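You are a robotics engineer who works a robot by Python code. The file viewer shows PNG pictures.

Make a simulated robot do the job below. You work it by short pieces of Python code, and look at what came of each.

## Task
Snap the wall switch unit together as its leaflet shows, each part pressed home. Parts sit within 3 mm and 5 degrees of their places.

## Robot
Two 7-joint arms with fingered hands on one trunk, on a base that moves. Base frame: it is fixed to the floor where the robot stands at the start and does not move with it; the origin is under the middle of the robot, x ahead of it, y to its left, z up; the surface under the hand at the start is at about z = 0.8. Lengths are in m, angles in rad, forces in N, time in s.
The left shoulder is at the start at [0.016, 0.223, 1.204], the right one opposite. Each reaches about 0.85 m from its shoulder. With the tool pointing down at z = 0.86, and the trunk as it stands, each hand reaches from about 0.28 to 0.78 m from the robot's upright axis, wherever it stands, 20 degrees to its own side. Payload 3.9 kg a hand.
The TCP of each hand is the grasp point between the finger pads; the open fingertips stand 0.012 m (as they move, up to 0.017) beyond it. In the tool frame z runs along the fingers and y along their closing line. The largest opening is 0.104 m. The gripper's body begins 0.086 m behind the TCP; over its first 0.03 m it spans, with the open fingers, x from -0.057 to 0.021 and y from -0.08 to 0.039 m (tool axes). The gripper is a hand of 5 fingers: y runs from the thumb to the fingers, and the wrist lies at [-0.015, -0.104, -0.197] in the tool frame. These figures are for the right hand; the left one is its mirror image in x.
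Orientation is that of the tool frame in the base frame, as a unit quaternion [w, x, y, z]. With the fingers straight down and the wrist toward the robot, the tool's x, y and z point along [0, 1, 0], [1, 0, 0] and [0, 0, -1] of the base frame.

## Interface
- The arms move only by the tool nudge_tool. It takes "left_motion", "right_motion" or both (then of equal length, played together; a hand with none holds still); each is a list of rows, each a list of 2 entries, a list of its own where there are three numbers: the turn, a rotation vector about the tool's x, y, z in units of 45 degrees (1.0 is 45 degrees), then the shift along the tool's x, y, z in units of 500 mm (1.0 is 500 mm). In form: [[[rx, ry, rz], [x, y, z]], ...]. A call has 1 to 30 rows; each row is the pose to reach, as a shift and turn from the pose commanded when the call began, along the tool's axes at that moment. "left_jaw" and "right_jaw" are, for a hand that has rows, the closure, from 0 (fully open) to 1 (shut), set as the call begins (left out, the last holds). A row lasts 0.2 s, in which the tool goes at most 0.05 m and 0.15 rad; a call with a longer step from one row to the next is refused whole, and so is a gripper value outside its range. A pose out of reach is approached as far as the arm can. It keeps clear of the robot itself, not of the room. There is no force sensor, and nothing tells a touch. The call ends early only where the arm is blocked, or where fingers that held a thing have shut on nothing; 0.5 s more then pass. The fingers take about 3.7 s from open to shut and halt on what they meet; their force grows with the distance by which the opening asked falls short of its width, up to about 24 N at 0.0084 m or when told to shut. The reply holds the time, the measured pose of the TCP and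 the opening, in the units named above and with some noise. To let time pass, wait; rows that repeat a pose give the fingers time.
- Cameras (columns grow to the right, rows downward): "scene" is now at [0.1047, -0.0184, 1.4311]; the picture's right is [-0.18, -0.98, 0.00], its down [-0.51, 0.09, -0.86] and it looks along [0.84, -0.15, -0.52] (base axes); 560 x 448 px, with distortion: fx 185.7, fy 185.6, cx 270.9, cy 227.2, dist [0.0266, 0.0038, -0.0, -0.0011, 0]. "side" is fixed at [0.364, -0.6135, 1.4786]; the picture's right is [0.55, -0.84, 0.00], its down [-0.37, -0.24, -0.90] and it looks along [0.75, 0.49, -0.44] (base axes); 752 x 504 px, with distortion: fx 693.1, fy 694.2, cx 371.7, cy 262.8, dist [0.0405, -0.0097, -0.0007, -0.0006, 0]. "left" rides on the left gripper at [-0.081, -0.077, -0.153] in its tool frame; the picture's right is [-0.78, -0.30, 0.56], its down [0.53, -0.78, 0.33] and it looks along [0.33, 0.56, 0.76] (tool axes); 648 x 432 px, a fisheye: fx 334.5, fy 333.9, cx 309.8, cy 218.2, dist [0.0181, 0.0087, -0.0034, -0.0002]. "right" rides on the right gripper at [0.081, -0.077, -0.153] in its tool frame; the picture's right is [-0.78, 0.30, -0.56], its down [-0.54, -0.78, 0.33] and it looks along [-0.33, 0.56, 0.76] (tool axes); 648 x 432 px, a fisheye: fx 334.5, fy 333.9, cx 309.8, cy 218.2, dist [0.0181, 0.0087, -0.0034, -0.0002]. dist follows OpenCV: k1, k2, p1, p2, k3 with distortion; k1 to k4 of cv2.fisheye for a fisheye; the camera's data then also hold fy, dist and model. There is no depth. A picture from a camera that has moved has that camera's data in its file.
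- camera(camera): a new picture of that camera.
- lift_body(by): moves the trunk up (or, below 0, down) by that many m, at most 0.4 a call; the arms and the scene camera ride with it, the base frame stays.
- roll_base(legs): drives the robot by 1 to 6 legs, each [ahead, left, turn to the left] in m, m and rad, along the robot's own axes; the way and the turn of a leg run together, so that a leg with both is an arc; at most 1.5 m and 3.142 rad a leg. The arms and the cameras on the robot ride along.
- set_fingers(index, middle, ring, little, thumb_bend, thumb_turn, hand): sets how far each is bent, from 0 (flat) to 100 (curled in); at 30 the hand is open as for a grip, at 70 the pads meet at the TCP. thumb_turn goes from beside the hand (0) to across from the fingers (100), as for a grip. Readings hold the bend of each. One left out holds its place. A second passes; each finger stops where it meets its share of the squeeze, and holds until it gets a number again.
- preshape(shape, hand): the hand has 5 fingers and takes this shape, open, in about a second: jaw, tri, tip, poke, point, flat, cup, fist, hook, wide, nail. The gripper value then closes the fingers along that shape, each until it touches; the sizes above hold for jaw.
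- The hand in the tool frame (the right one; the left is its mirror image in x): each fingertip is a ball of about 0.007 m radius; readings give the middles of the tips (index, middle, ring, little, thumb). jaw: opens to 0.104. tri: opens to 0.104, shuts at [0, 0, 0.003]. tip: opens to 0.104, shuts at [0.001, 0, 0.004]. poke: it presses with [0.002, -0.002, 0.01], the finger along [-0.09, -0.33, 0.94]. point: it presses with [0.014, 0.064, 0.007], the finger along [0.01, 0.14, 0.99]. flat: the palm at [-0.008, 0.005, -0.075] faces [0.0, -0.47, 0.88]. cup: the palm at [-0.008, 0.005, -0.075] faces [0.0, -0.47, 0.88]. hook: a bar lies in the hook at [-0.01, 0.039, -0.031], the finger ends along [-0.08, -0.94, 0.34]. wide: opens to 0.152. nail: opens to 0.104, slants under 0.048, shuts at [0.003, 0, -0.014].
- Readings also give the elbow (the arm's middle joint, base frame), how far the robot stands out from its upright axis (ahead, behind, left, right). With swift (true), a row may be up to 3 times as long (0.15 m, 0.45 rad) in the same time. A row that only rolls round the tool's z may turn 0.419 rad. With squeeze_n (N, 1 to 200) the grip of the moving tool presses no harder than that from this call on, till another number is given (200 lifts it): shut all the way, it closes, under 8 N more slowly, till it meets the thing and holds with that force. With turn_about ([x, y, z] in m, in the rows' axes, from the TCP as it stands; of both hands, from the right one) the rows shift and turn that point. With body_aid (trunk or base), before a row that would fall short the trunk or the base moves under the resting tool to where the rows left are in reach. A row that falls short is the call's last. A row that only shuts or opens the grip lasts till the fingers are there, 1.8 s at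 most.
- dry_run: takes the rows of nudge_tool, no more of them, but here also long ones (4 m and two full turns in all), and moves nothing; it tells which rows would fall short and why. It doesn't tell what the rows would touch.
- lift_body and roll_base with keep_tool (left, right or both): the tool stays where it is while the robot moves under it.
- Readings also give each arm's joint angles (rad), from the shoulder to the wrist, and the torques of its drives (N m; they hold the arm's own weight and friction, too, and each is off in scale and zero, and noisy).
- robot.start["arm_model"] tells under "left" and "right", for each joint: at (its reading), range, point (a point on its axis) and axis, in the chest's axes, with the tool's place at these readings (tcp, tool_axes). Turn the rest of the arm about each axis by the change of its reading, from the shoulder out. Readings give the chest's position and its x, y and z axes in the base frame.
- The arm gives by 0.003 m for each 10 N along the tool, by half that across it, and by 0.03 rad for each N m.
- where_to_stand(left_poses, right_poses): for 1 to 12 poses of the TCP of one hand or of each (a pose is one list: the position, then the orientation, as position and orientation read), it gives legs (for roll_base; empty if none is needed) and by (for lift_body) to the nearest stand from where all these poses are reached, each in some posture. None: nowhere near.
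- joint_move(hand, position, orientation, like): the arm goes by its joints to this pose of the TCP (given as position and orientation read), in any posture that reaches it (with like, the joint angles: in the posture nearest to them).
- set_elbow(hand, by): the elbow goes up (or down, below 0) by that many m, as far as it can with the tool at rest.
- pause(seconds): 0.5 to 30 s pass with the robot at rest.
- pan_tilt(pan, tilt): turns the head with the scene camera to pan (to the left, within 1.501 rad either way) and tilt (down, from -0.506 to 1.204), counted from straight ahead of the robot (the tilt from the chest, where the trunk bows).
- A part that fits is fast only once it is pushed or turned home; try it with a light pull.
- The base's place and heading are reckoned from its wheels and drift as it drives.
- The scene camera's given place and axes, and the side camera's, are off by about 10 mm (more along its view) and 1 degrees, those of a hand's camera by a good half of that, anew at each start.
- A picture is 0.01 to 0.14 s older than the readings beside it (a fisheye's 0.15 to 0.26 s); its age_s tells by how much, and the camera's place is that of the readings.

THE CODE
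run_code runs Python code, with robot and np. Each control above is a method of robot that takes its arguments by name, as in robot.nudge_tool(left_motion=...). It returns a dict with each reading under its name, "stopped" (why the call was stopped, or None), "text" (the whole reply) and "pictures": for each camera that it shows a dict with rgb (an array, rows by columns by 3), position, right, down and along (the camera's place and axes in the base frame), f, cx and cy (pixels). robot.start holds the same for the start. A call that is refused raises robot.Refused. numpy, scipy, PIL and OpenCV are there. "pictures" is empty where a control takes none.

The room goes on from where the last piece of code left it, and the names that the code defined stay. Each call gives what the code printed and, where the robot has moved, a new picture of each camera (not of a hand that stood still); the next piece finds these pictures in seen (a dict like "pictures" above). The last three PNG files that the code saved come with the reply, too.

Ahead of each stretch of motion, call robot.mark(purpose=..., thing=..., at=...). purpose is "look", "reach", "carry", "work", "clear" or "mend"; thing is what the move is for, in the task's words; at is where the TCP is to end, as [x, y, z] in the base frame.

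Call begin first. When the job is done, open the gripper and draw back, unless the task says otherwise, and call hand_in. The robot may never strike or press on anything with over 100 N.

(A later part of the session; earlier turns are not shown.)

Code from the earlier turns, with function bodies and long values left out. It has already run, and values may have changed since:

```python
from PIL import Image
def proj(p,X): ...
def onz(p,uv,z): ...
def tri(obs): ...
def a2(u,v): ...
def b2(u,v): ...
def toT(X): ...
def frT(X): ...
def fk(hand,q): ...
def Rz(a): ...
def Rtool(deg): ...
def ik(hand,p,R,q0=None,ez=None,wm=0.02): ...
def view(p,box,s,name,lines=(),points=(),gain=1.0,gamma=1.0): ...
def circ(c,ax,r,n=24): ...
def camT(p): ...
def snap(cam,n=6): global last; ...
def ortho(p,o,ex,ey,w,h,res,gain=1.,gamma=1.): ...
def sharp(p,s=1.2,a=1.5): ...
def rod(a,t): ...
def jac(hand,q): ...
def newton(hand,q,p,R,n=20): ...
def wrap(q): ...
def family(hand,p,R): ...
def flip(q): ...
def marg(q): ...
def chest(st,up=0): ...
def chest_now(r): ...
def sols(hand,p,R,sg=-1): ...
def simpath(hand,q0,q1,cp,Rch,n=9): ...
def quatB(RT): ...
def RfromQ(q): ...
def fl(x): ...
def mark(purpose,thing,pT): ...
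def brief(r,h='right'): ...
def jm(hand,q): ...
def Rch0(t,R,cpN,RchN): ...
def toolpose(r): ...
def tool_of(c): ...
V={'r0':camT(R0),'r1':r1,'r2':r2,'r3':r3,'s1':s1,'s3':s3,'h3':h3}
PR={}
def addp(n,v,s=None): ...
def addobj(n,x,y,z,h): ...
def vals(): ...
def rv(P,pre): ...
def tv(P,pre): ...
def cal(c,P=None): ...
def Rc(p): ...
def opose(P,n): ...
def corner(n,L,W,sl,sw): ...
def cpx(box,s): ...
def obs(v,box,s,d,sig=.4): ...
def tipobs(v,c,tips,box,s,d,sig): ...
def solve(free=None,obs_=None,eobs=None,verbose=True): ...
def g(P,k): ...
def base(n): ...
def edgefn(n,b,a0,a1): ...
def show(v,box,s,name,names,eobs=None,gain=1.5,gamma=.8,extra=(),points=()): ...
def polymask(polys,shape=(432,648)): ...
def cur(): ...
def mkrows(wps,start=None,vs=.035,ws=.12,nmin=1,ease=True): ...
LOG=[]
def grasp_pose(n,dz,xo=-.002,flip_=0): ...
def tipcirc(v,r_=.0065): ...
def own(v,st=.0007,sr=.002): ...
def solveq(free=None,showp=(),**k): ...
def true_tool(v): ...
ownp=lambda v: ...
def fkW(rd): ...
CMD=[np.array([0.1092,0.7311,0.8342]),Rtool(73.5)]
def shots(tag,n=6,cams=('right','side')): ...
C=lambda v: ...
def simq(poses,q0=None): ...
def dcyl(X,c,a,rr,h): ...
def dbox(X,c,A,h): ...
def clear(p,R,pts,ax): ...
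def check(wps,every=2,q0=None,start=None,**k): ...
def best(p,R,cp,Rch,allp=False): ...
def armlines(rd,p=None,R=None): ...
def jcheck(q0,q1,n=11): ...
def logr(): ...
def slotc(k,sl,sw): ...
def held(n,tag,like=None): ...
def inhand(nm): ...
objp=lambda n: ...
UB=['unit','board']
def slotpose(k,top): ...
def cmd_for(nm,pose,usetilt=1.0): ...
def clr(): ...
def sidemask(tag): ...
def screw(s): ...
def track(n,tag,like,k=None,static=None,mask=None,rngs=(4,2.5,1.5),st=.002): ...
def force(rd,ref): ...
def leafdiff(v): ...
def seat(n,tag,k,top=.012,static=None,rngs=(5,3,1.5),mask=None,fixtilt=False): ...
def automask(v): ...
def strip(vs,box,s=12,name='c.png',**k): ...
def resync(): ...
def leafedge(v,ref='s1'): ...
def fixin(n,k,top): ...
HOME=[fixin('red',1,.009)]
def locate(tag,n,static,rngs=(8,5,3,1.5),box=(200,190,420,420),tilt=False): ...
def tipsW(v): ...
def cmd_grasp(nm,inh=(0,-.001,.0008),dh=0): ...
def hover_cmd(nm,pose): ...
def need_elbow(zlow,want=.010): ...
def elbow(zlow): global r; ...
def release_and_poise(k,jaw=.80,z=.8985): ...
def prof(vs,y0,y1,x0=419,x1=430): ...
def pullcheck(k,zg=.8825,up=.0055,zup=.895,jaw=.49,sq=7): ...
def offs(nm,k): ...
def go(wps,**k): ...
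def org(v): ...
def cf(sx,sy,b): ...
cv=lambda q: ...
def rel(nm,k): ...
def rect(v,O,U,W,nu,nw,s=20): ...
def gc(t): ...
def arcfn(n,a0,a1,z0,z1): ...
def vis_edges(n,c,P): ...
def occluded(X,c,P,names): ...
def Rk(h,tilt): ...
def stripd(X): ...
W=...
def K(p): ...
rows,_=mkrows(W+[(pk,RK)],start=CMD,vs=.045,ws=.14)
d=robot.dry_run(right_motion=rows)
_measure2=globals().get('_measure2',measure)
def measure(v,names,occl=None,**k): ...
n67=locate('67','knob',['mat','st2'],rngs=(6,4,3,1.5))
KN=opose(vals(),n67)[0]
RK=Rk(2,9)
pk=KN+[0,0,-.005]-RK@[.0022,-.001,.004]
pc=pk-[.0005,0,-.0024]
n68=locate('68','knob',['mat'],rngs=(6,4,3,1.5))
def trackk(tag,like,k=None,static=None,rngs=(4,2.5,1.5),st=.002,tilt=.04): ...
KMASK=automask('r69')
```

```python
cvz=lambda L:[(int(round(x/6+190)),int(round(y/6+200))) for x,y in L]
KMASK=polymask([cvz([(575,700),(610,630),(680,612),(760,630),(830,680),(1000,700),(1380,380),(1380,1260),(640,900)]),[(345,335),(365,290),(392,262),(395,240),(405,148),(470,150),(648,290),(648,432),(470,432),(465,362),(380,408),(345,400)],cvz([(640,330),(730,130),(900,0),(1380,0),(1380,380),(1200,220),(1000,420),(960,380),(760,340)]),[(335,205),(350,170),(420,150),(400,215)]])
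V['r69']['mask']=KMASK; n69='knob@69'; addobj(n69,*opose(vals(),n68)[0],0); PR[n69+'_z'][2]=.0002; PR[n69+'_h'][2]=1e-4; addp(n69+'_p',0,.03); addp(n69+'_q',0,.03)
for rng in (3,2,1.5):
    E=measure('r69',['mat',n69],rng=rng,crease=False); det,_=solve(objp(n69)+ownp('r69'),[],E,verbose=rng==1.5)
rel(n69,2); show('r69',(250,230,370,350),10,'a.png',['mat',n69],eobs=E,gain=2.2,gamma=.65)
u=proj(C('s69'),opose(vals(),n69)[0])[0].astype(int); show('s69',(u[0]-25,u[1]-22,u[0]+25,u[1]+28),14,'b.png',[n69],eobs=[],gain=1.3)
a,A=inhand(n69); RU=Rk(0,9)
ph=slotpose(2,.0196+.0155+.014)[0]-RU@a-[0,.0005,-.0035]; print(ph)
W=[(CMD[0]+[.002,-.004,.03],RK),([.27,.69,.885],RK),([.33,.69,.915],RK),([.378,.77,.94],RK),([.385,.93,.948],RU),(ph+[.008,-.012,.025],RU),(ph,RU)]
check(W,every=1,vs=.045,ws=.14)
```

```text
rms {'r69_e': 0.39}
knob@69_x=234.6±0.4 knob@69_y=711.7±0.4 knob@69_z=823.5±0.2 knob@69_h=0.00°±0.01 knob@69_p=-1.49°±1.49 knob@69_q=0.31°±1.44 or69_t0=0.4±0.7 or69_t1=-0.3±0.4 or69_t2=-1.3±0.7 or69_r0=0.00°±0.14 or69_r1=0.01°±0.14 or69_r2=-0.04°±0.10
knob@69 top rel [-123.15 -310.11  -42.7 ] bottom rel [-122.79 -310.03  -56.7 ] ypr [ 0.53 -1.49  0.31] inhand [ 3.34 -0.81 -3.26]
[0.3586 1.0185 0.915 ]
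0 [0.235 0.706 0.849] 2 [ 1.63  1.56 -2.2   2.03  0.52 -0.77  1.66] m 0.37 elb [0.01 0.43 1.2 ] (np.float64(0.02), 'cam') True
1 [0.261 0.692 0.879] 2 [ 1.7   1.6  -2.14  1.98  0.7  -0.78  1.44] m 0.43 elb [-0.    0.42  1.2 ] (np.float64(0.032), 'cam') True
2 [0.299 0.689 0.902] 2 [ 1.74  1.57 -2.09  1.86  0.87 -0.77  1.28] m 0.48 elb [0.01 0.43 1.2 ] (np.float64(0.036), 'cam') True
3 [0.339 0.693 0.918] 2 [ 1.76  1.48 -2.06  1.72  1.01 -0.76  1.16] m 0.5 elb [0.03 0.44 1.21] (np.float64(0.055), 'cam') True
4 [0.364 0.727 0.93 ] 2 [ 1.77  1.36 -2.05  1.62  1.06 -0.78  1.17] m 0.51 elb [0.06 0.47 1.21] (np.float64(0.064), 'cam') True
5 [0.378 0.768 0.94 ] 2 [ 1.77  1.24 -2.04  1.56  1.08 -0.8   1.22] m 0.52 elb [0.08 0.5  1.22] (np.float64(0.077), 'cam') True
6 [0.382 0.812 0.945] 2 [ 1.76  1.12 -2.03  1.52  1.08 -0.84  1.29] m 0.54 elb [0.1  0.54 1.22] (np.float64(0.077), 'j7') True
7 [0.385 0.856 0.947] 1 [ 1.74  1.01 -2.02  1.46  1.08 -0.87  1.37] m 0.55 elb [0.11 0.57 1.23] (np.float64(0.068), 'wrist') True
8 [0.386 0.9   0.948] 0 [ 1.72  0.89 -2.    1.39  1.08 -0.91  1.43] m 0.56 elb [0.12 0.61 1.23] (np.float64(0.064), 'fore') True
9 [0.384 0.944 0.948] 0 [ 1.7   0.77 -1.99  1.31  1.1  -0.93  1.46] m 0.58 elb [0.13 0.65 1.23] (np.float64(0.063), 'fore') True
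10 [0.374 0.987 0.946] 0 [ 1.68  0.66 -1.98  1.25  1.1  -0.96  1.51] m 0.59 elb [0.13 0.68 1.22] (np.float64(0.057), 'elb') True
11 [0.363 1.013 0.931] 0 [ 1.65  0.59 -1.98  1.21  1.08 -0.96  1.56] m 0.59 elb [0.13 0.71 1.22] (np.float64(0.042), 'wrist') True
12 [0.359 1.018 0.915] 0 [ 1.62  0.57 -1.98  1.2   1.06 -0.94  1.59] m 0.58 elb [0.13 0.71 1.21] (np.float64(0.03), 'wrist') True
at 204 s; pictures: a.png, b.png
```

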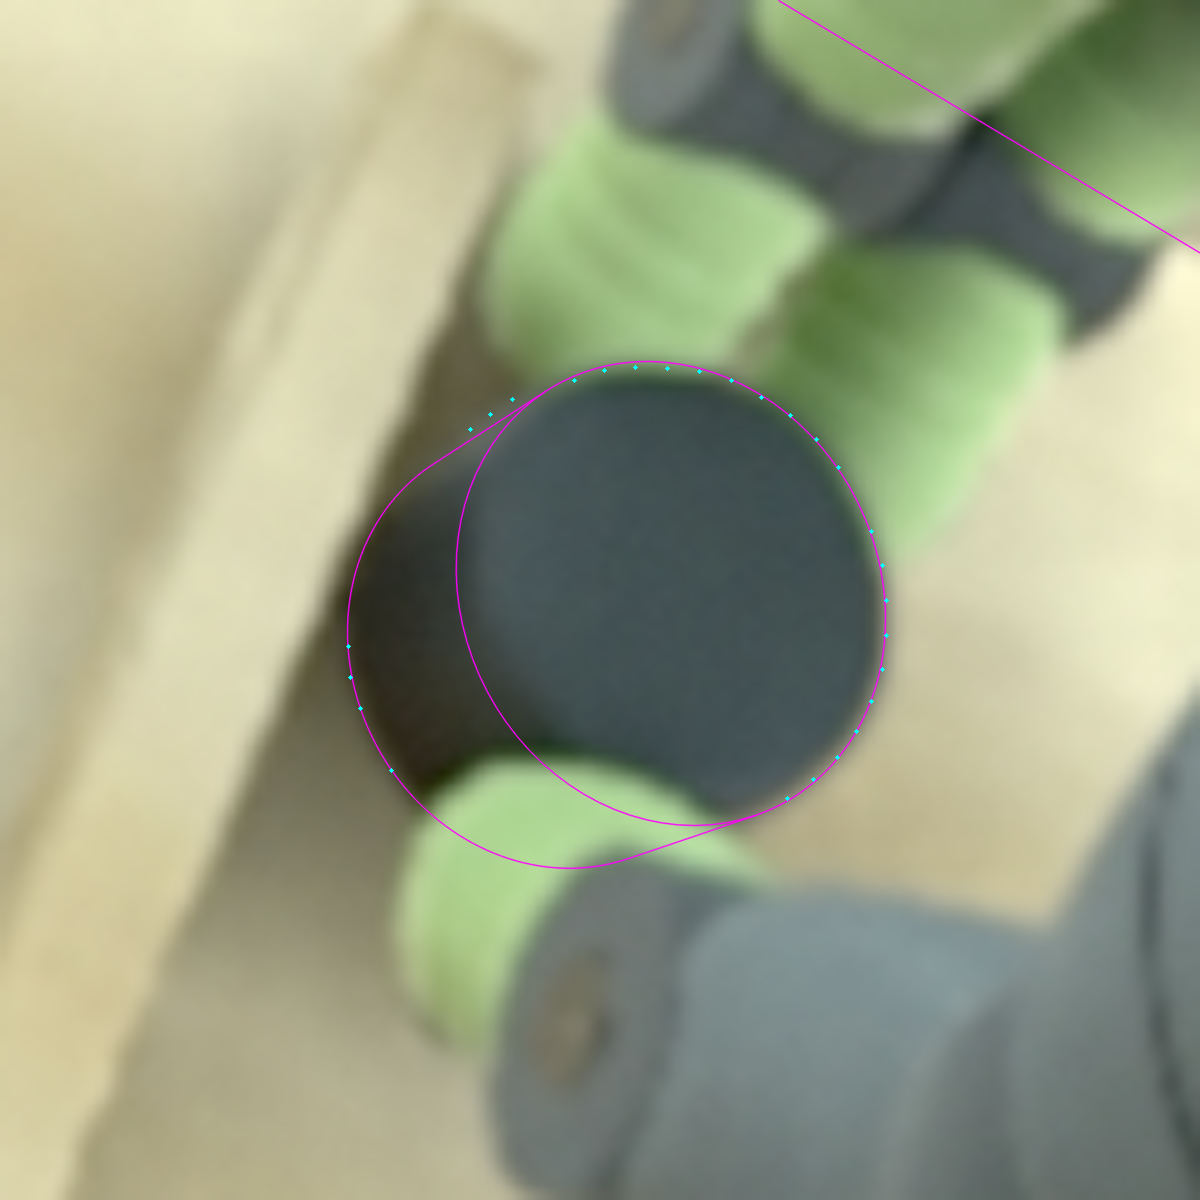

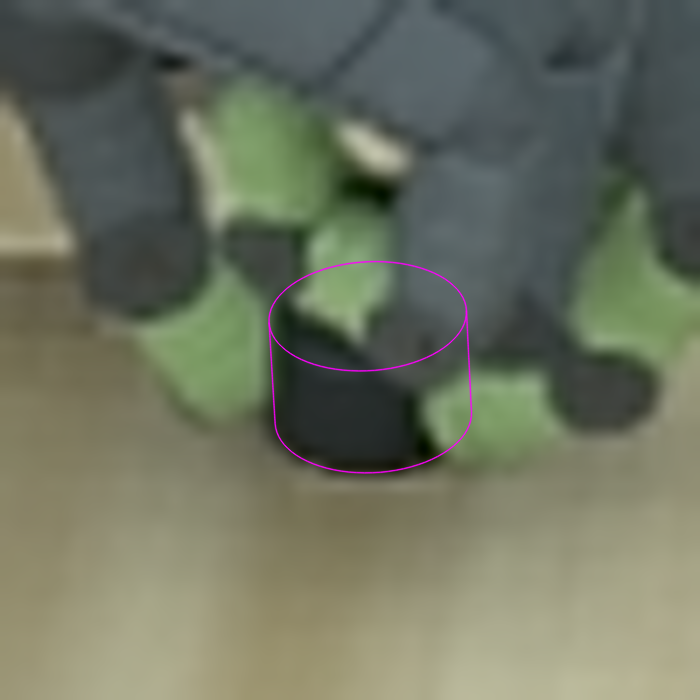

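```python
addp(n69+'_p',0,.03); addp(n69+'_q',0,.03)
mark('carry','knob',ph-[0,0,.02])
go(W,vs=.045,ws=.14)
print(clr()); elbow(.887)
shots('70')
def incam(nm):
    c=C('r'+nm.split('@')[1]); Rc=np.array([c['right'],c['down'],c['along']]); q,Q=opose(vals(),nm); return Rc@(q-c['position']),Rc@Q
def trackk(tag,like,k=2,static=None,rngs=(4,2.5,1.5),st=.002,tilt=.02,sz=.0005):
    v='r'+tag; sidemask(tag); V[v]['mask']=KMASK; static=static or UB+HOME
    for i in range(3): PR[f'o{v}_t{i}'][2]=st
    nm=held('knob',tag,like)
    for rng in rngs:
        E=[e for e in measure(v,static+[nm],rng=rng) if e[-1]!=nm]; det,_=solve(ownp(v),[],E,verbose=False); held('knob',tag,like)
    rel(nm,k)
    PR[nm+'_h'][2]=1e-4; PR[nm+'_p'][2]=PR[nm+'_q'][2]=tilt; PR[nm+'_z'][2]=sz
    for rng in (2.5,1.5):
        E=[e for e in measure(v,static+[nm],rng=rng) if e[-1]!=nm or e[5]<.75]; det,_=solve(objp(nm),[],E,verbose=False)
    print({a:round(float(np.sqrt((e**2).mean())),2) for a,e in det.items()},'true-cmd',((true_tool(v)[0]-V[v]['rd']['cmd'][0])*1000).round(1))
    rel(nm,k)
    show(v,(190,200,420,410),6,'a.png',static+[nm],eobs=E,gain=1.7,gamma=.65); u=proj(C('s'+tag),slotpose(2,.03)[0])[0].astype(int)
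    a=show('s'+tag,(u[0]-25,u[1]-25,u[0]+25,u[1]+25),14,None,static+[nm],eobs=E,gain=1.3); b=view(V['s'+tag],(u[0]-25,u[1]-25,u[0]+25,u[1]+25),14,None,gain=1.3,gamma=.7)
    Image.fromarray(np.hstack([a,b])).save('b.png'); return nm
n70=trackk('70',n69,rngs=(6,4,2.5,1.5))
```

```text
t 207.8 stop None | right [0.3585 1.0166 0.9113] ypr [ 0.22 -0.09  8.96] w 0.0186 bend [63.0, 64.0, 100.0, 100.0, 61.0, 100.0] 
  q [1.562, 0.606, -1.855, 1.23, 0.981, -1.0, 1.562] elb [0.137 0.704 1.189] tq [17.82, 2.99, 7.14, -0.7, -0.57, 0.44, 0.21] chest [-0.3502  0.8466  1.2058]
  rows 13 cmd [0.3586 1.0185 0.915 ] cam err [ 0.3 -0.7 -2.4] read err [-0.  -1.9 -3.7] deg [ 0.1  -0.01  0.17] 
  tips [[0.0082, 0.0156, 0.004], [-0.0093, 0.0143, 0.0046], [0.0001, -0.0185, 0.0023]]
(np.float64(0.022), 'elb')
clearance at low pose now 0.005 raise by 0.012
t 208.5 stop None | right [0.3581 1.0178 0.9116] ypr [0.21 0.02 8.98] w 0.0186 bend [63.0, 64.0, 100.0, 100.0, 62.0, 100.0] 
  q [1.627, 0.581, -1.984, 1.225, 1.045, -0.944, 1.604] elb [0.136 0.712 1.209] tq [17.44, 2.47, 7.11, -1.81, -0.4, 0.4, 0.13] chest [-0.3504  0.8469  1.2063]
clearance at low pose now 0.014 raise by -0.005
knob@70 top rel [ 0.1   0.01 49.06] bottom rel [ 0.03  0.08 35.06] ypr [-1.6   0.29  0.28] inhand [ 3.34 -0.81 -3.26]
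{'r70_e': 0.31} true-cmd [ 0.1  0.5 -3.5]
knob@70 top rel [-0.14 -0.   48.81] bottom rel [-0.16 -0.03 34.81] ypr [-1.6   0.06 -0.1 ] inhand [ 3.29 -1.05 -3.01]
at 208 s; pictures: scene, right, side, a.png, b.png
```

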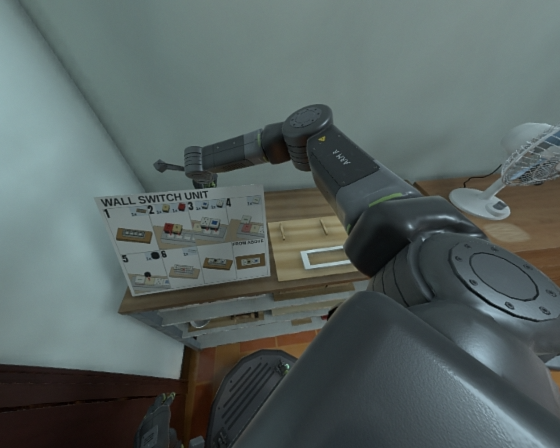

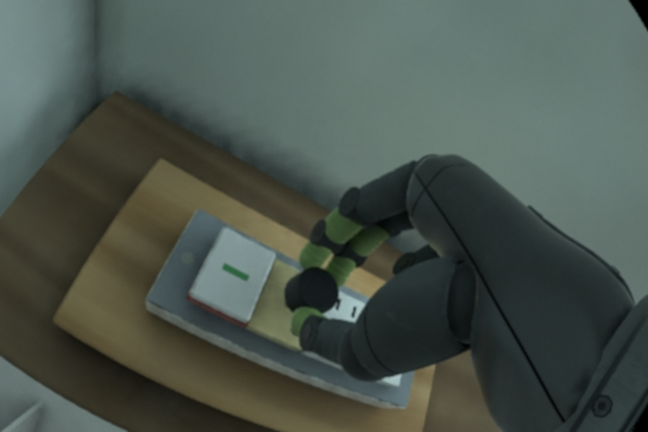

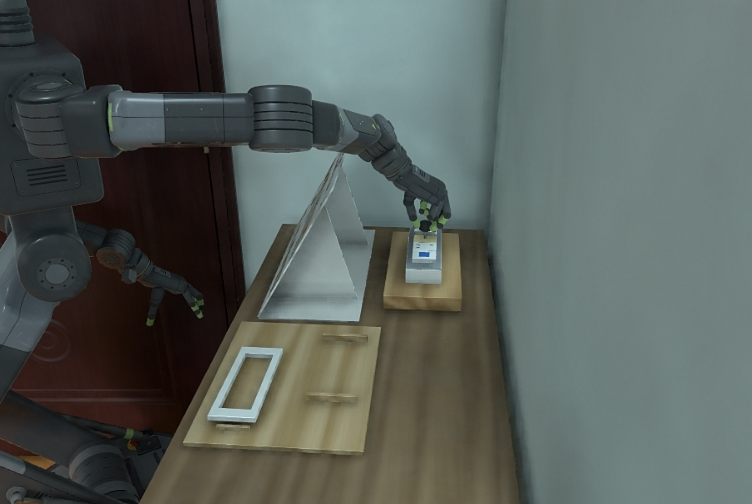

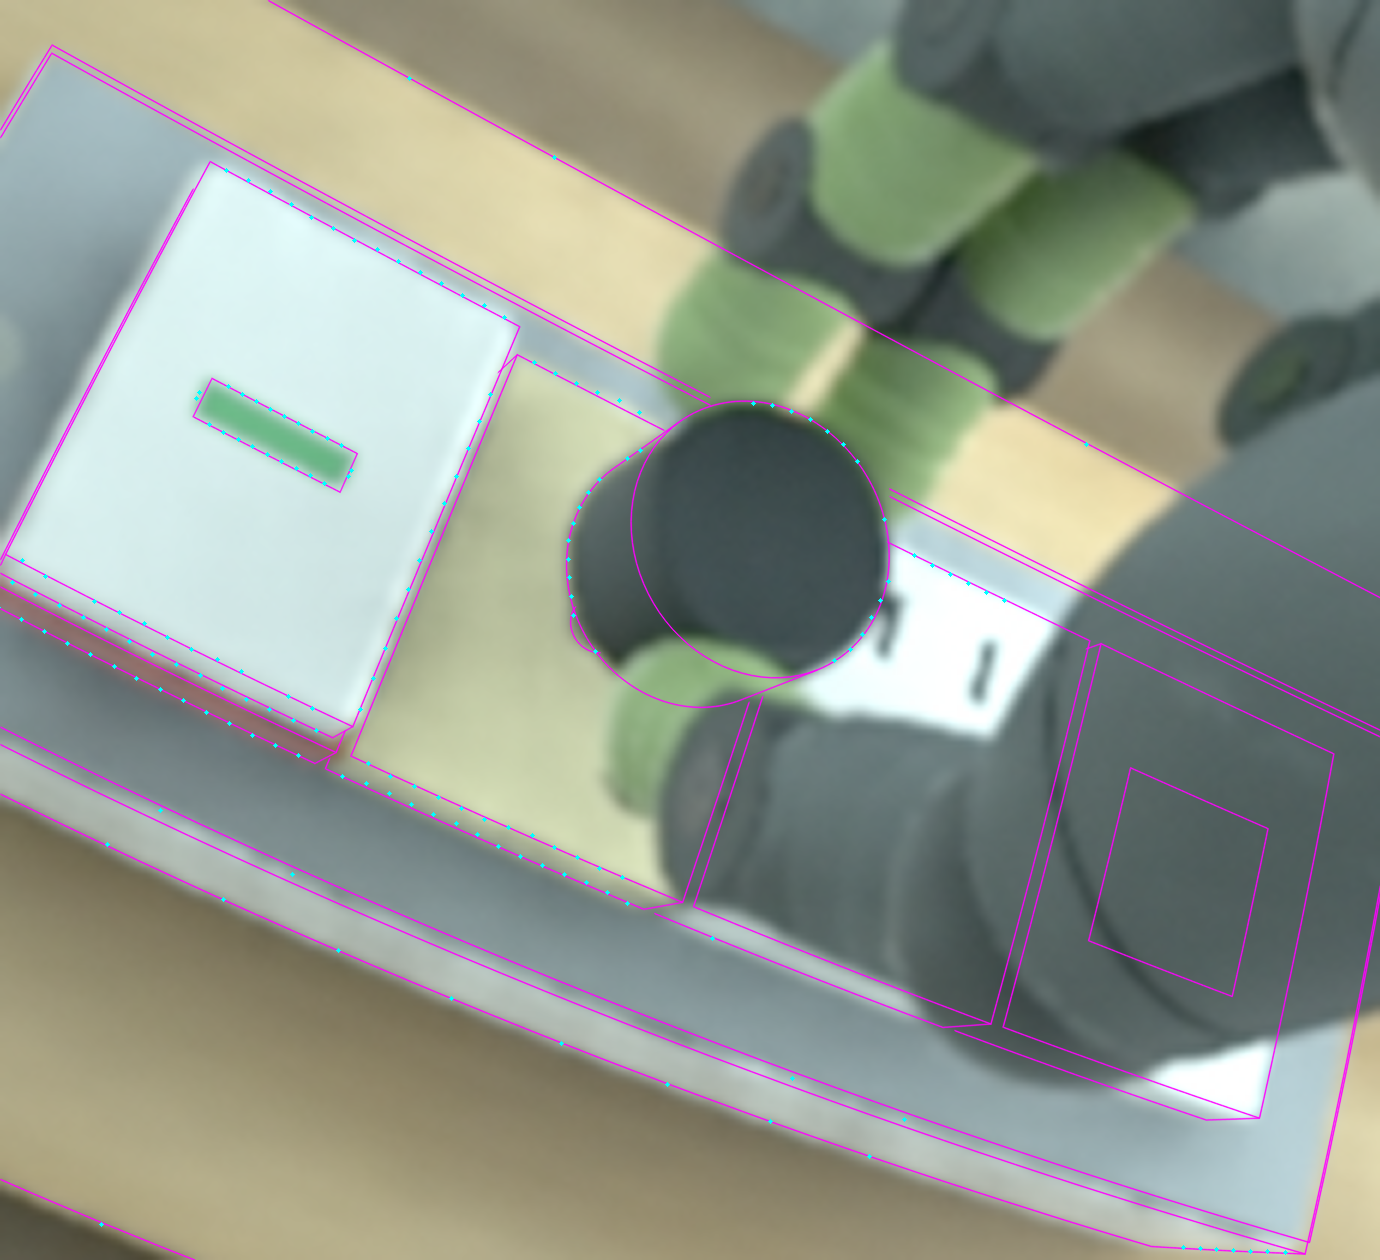

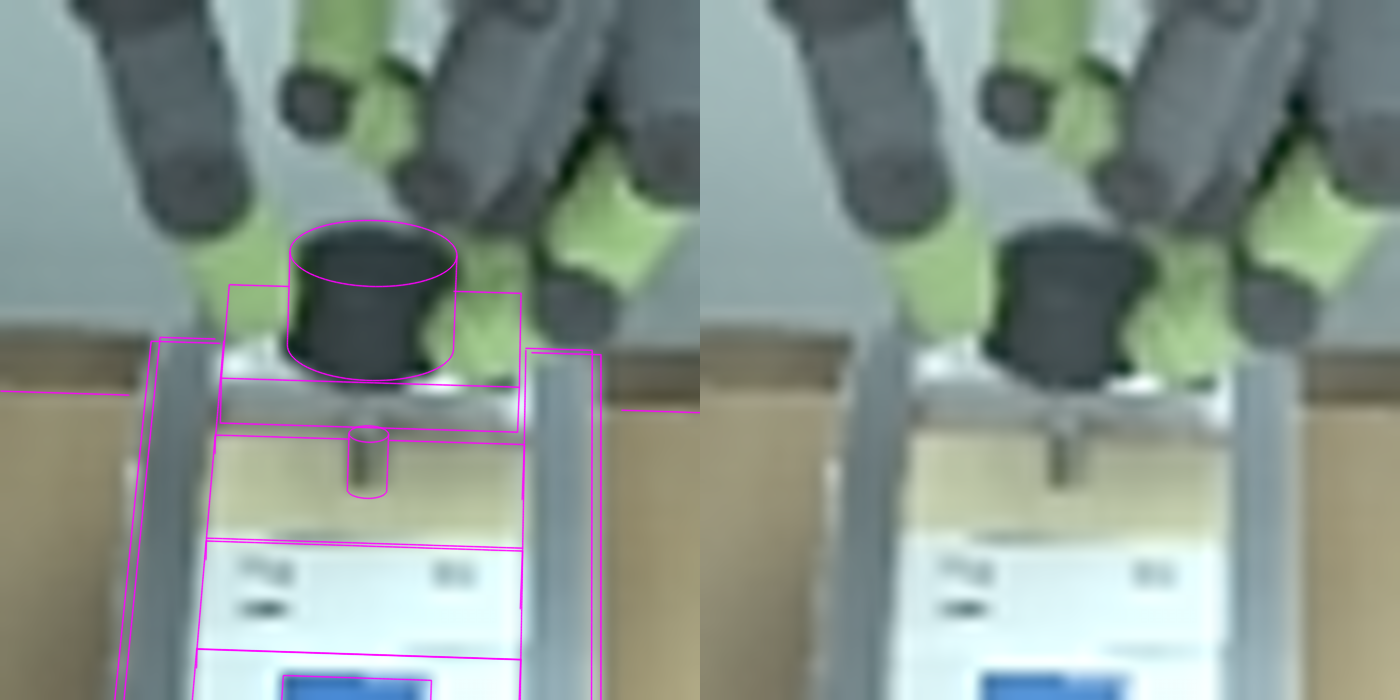

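```python
go([(CMD[0]+[-.0002,.0002,-.0102],CMD[1])],nmin=3); ref=LOG[-2:]
shots('71'); n71=trackk('71',n70); print(clr())
```

```text
t 209.3 stop None | right [0.3597 1.019  0.9013] ypr [0.21 0.02 8.98] w 0.0186 bend [63.0, 64.0, 100.0, 100.0, 62.0, 100.0] 
  q [1.606, 0.574, -1.983, 1.21, 1.033, -0.93, 1.611] elb [0.134 0.715 1.202] tq [17.33, 2.54, 7.03, -1.69, -0.53, 0.51, 0.14] chest [-0.3502  0.8466  1.2062]
  rows 3 cmd [0.3584 1.0187 0.9048] cam err [ 1.4 -0.1 -3. ] read err [ 1.3  0.3 -3.5] deg [ 0.12 -0.01  0.14] 
  tips [[0.0082, 0.0156, 0.004], [-0.0094, 0.014, 0.0041], [0.0001, -0.0185, 0.0023]]
knob@71 top rel [-1.05  1.4  41.73] bottom rel [-1.06  1.38 27.73] ypr [-1.59  0.03 -0.07] inhand [ 3.29 -1.05 -3.01]
{'r71_e': 0.34} true-cmd [-0.6  1.7 -0.4]
knob@71 top rel [-0.92  1.08 41.55] bottom rel [-0.89  1.16 27.56] ypr [-1.59 -0.14  0.33] inhand [ 2.94 -0.92 -2.89]
(np.float64(0.024), 'elb')
at 209 s; pictures: scene, right, side, a.png, b.png
```

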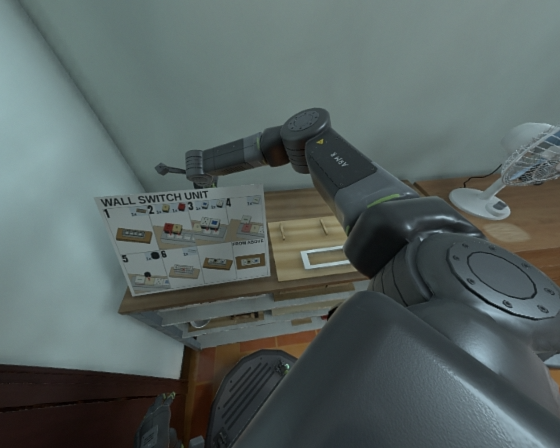

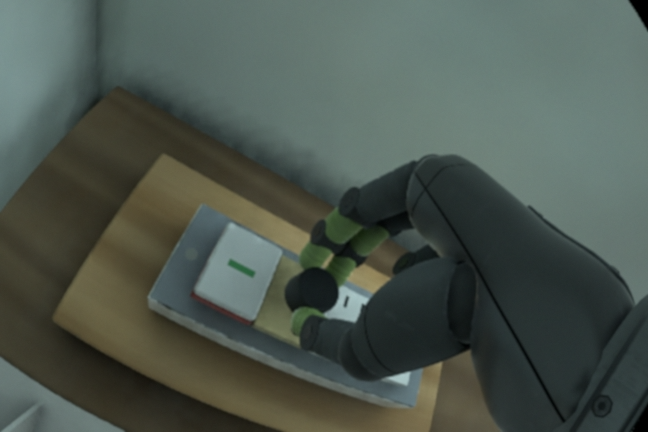

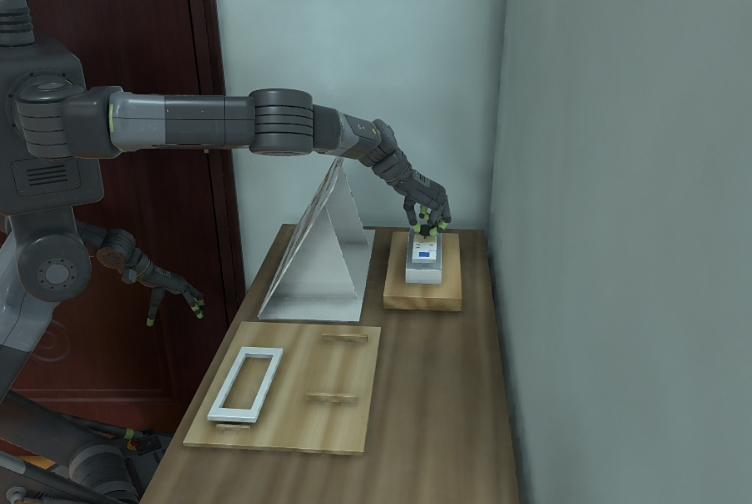

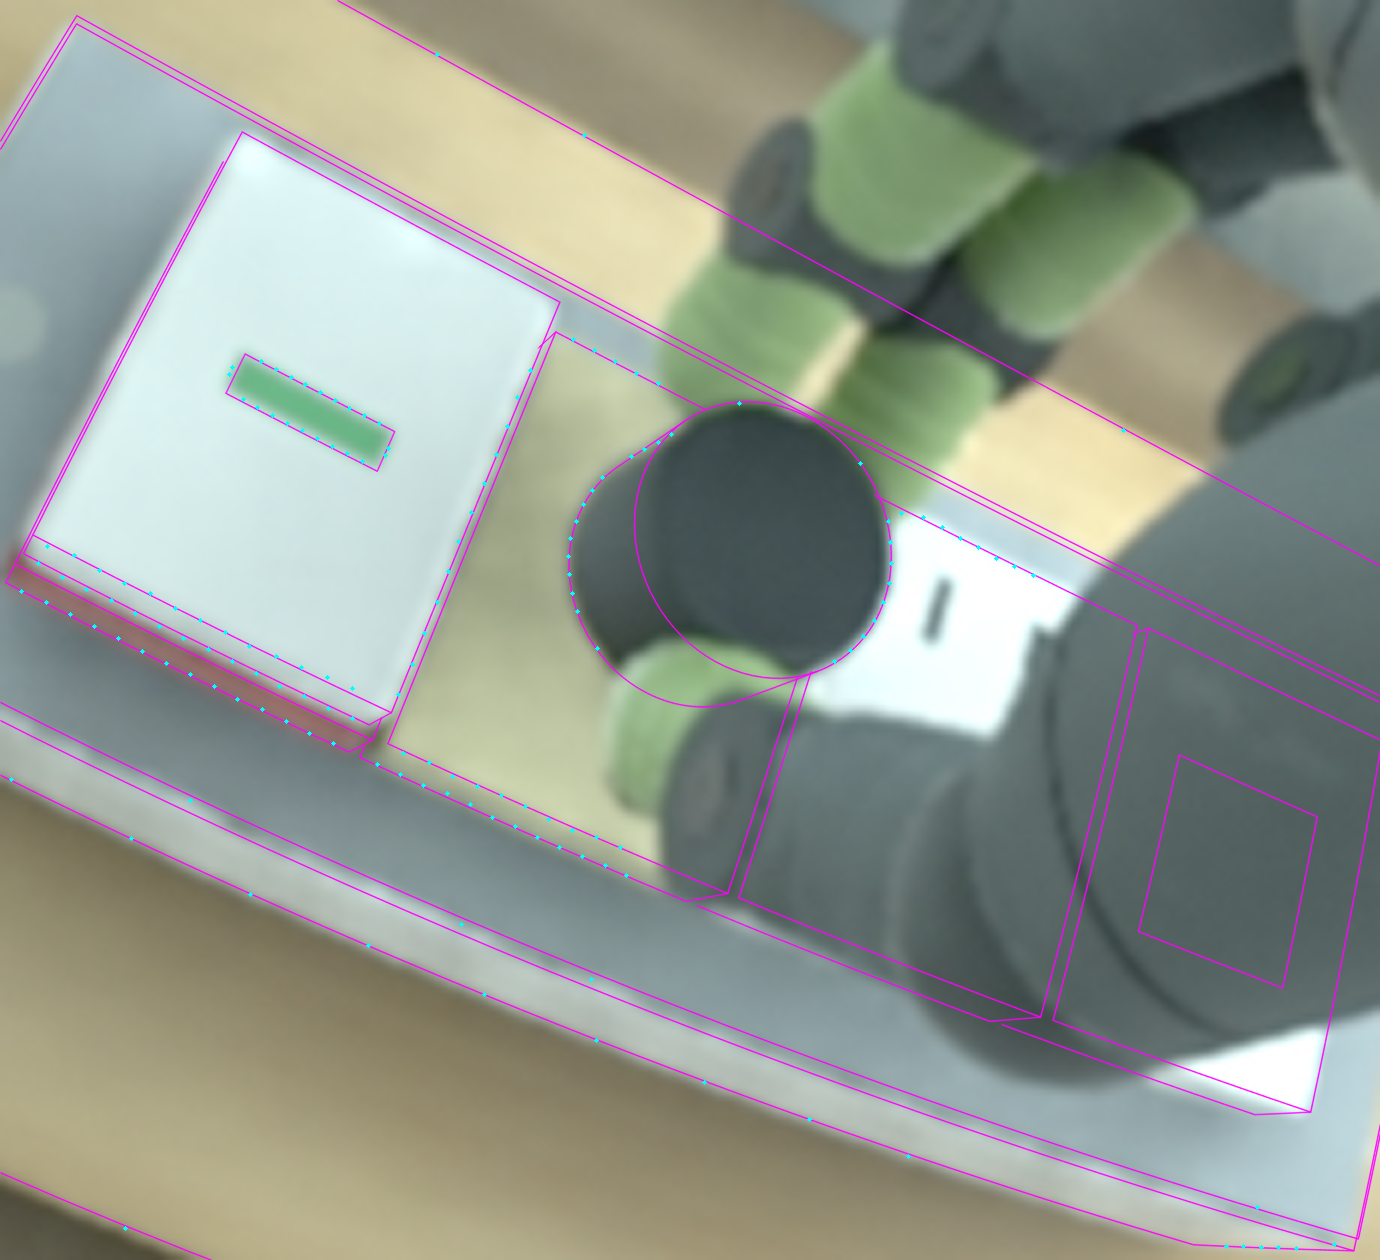

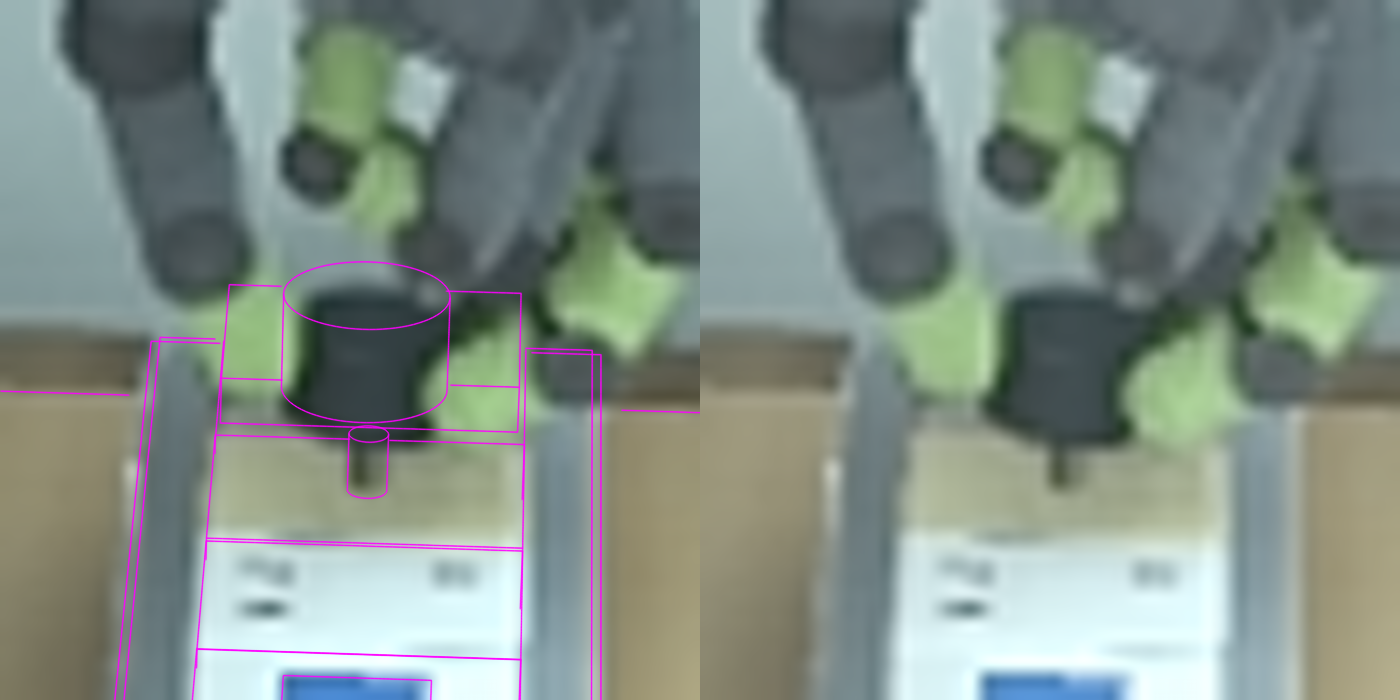

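```python
d_=np.array([-.0007,.0003,0])
mark('work','knob',CMD[0]+d_+[0,0,-.011])
go([(CMD[0]+d_+[0,0,-.001],CMD[1]),(CMD[0]+d_+[0,0,-.0065],CMD[1])],vs=.002)
print('F',force(LOG[-1],ref),clr())
shots('72'); n72=trackk('72',n70,st=.001)
```

```text
t 210.6 stop None | right [0.3581 1.0184 0.896 ] ypr [0.1  0.01 8.99] w 0.0186 bend [63.0, 64.0, 100.0, 100.0, 62.0, 100.0] 
  q [1.604, 0.564, -2.011, 1.201, 1.035, -0.909, 1.63] elb [0.134 0.718 1.202] tq [17.66, 2.29, 6.83, -1.37, -0.53, 0.46, 0.21] chest [-0.3519  0.8462  1.2065]
  rows 5 cmd [0.3577 1.019  0.8983] cam err [ 1.3 -0.1 -3.1] read err [ 0.5 -0.6 -2.3] deg [ 0.02 -0.04  0.08] 
  tips [[0.0082, 0.0156, 0.004], [-0.0094, 0.014, 0.0041], [0.0001, -0.0185, 0.0023]]
F [ 0.1 -0.1 -0. ] (np.float64(0.02), 'wrist')
knob@72 top rel [-0.52  1.33 33.45] bottom rel [-0.53  1.31 19.45] ypr [-1.64  0.05 -0.09] inhand [ 3.29 -1.05 -3.01]
{'r72_e': 0.36} true-cmd [ 0.6  1.4 -2.2]
knob@72 top rel [-0.57  0.92 33.31] bottom rel [-0.53  1.04 19.31] ypr [-1.64 -0.16  0.5 ] inhand [ 2.87 -1.11 -2.95]
at 211 s; pictures: scene, right, side, a.png, b.png
```

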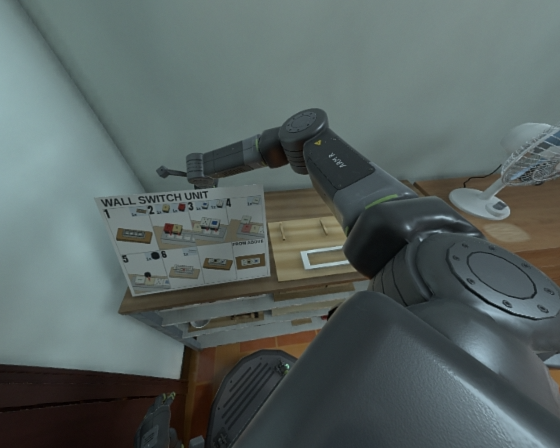

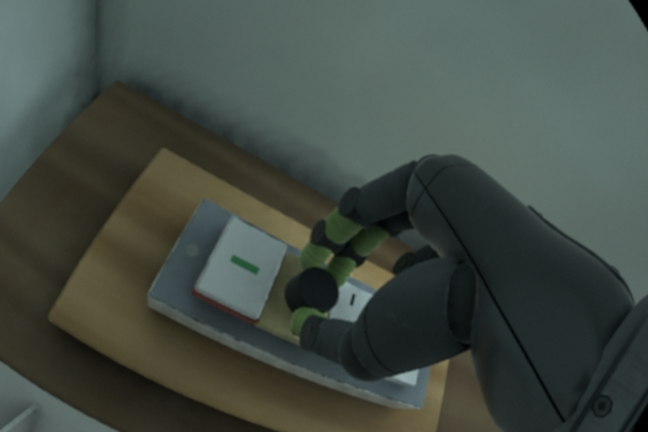

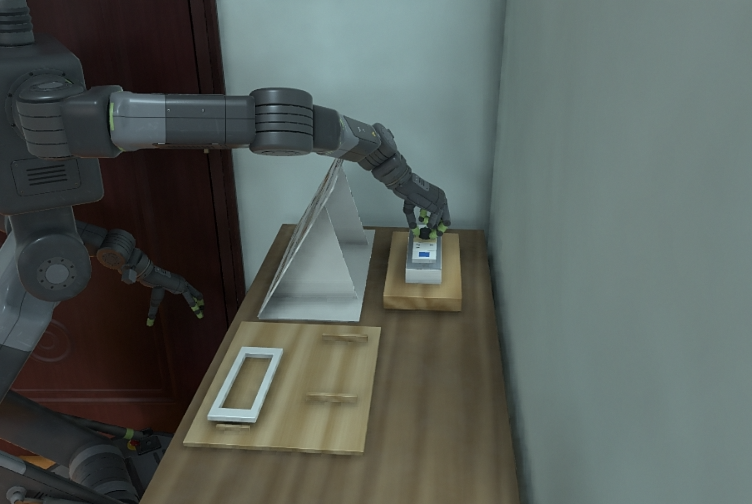

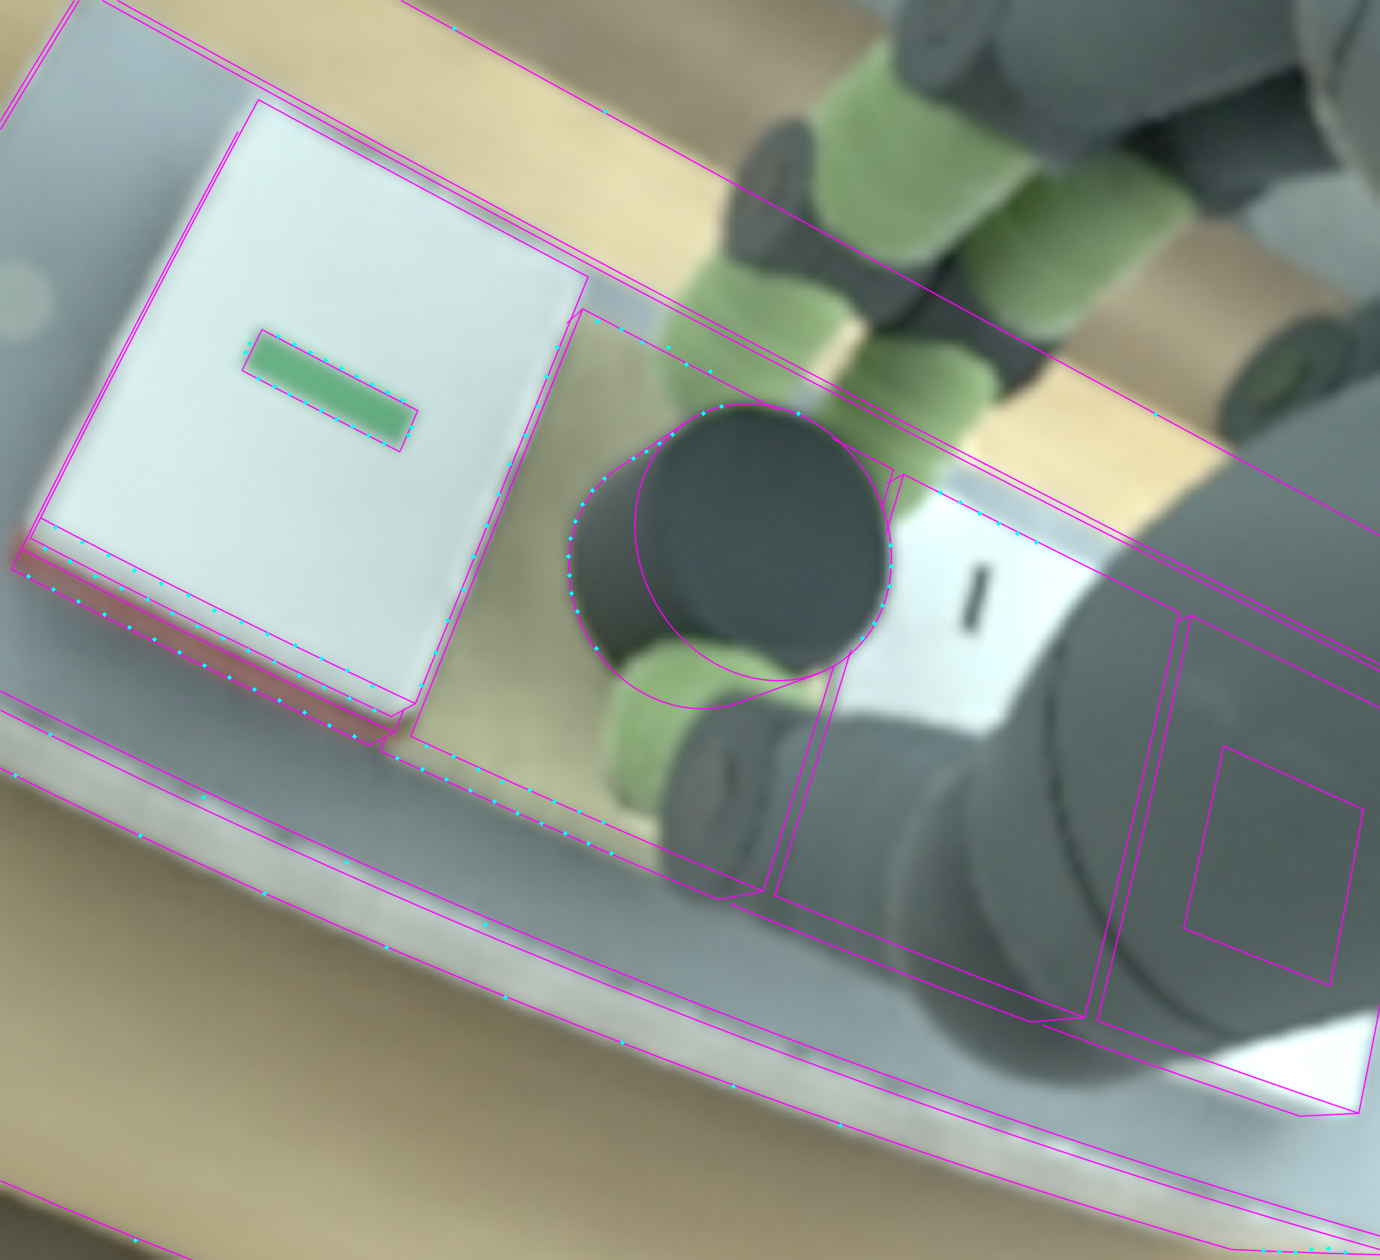

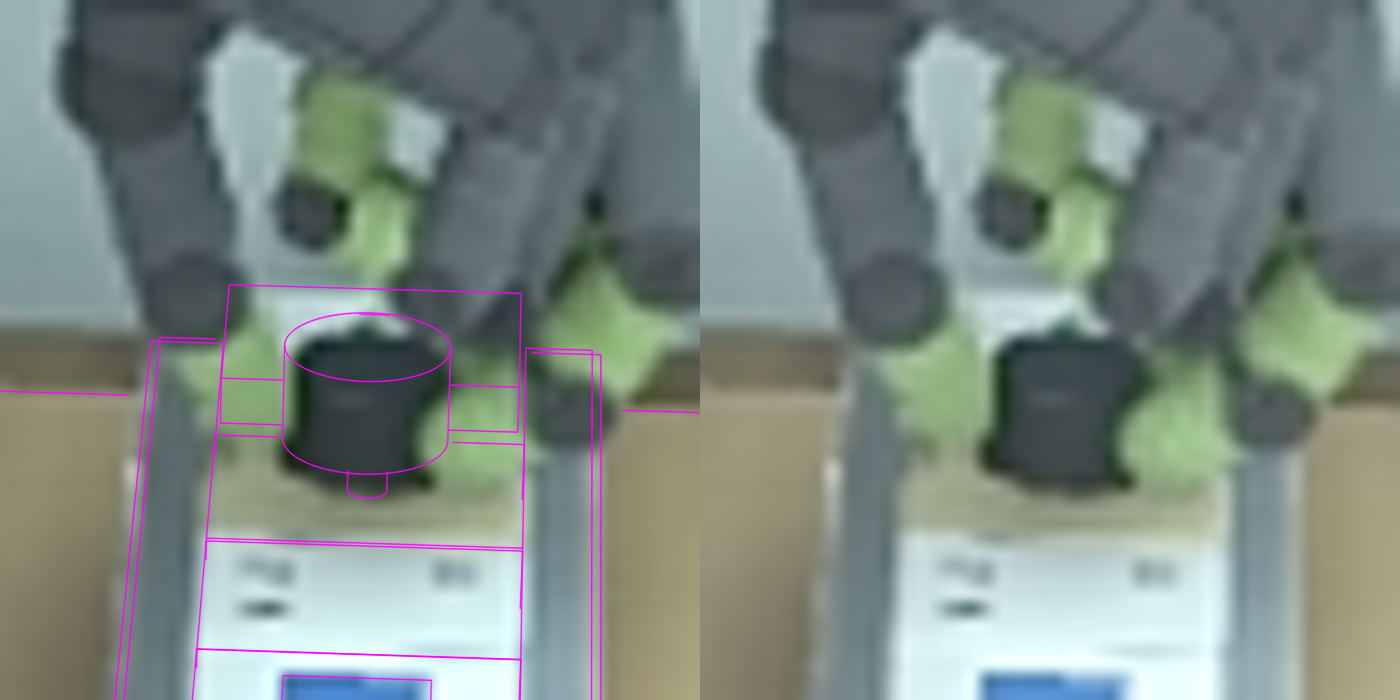

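```python
go([(CMD[0]+[0,0,-.0036],CMD[1])],vs=.002)
print('F',force(LOG[-1],ref),clr())
shots('73'); n73=trackk('73',n70,st=.001)
```

```text
t 211.8 stop None | right [0.3587 1.0191 0.8914] ypr [ 0.22 -0.12  9.07] w 0.0187 bend [63.0, 65.0, 100.0, 100.0, 62.0, 100.0] 
  q [1.595, 0.562, -2.011, 1.196, 1.03, -0.904, 1.632] elb [0.135 0.719 1.198] tq [16.15, 2.75, 6.08, -1.83, -0.45, 0.25, 0.14] chest [-0.3522  0.8463  1.2065]
  rows 2 cmd [0.3577 1.019  0.8947] cam err [-0.2 -0.1 -3.5] read err [ 1.1  0.1 -3.3] deg [ 0.05 -0.01  0.14] 
  tips [[0.0082, 0.0156, 0.004], [-0.0094, 0.014, 0.0041], [0.0001, -0.0185, 0.0023]]
F [-0.9  0.3  2.4] (np.float64(0.017), 'wrist')
knob@73 top rel [-0.96  1.22 28.61] bottom rel [-0.96  1.21 14.61] ypr [-1.6   0.03 -0.05] inhand [ 3.29 -1.05 -3.01]
{'r73_e': 0.4} true-cmd [ 0.2  1.2 -3.5]
knob@73 top rel [-0.86  0.8  28.63] bottom rel [-0.89  0.99 14.63] ypr [-1.6   0.16  0.77] inhand [ 2.88 -0.95 -3.1 ]
at 212 s; pictures: scene, right, side, a.png, b.png
```

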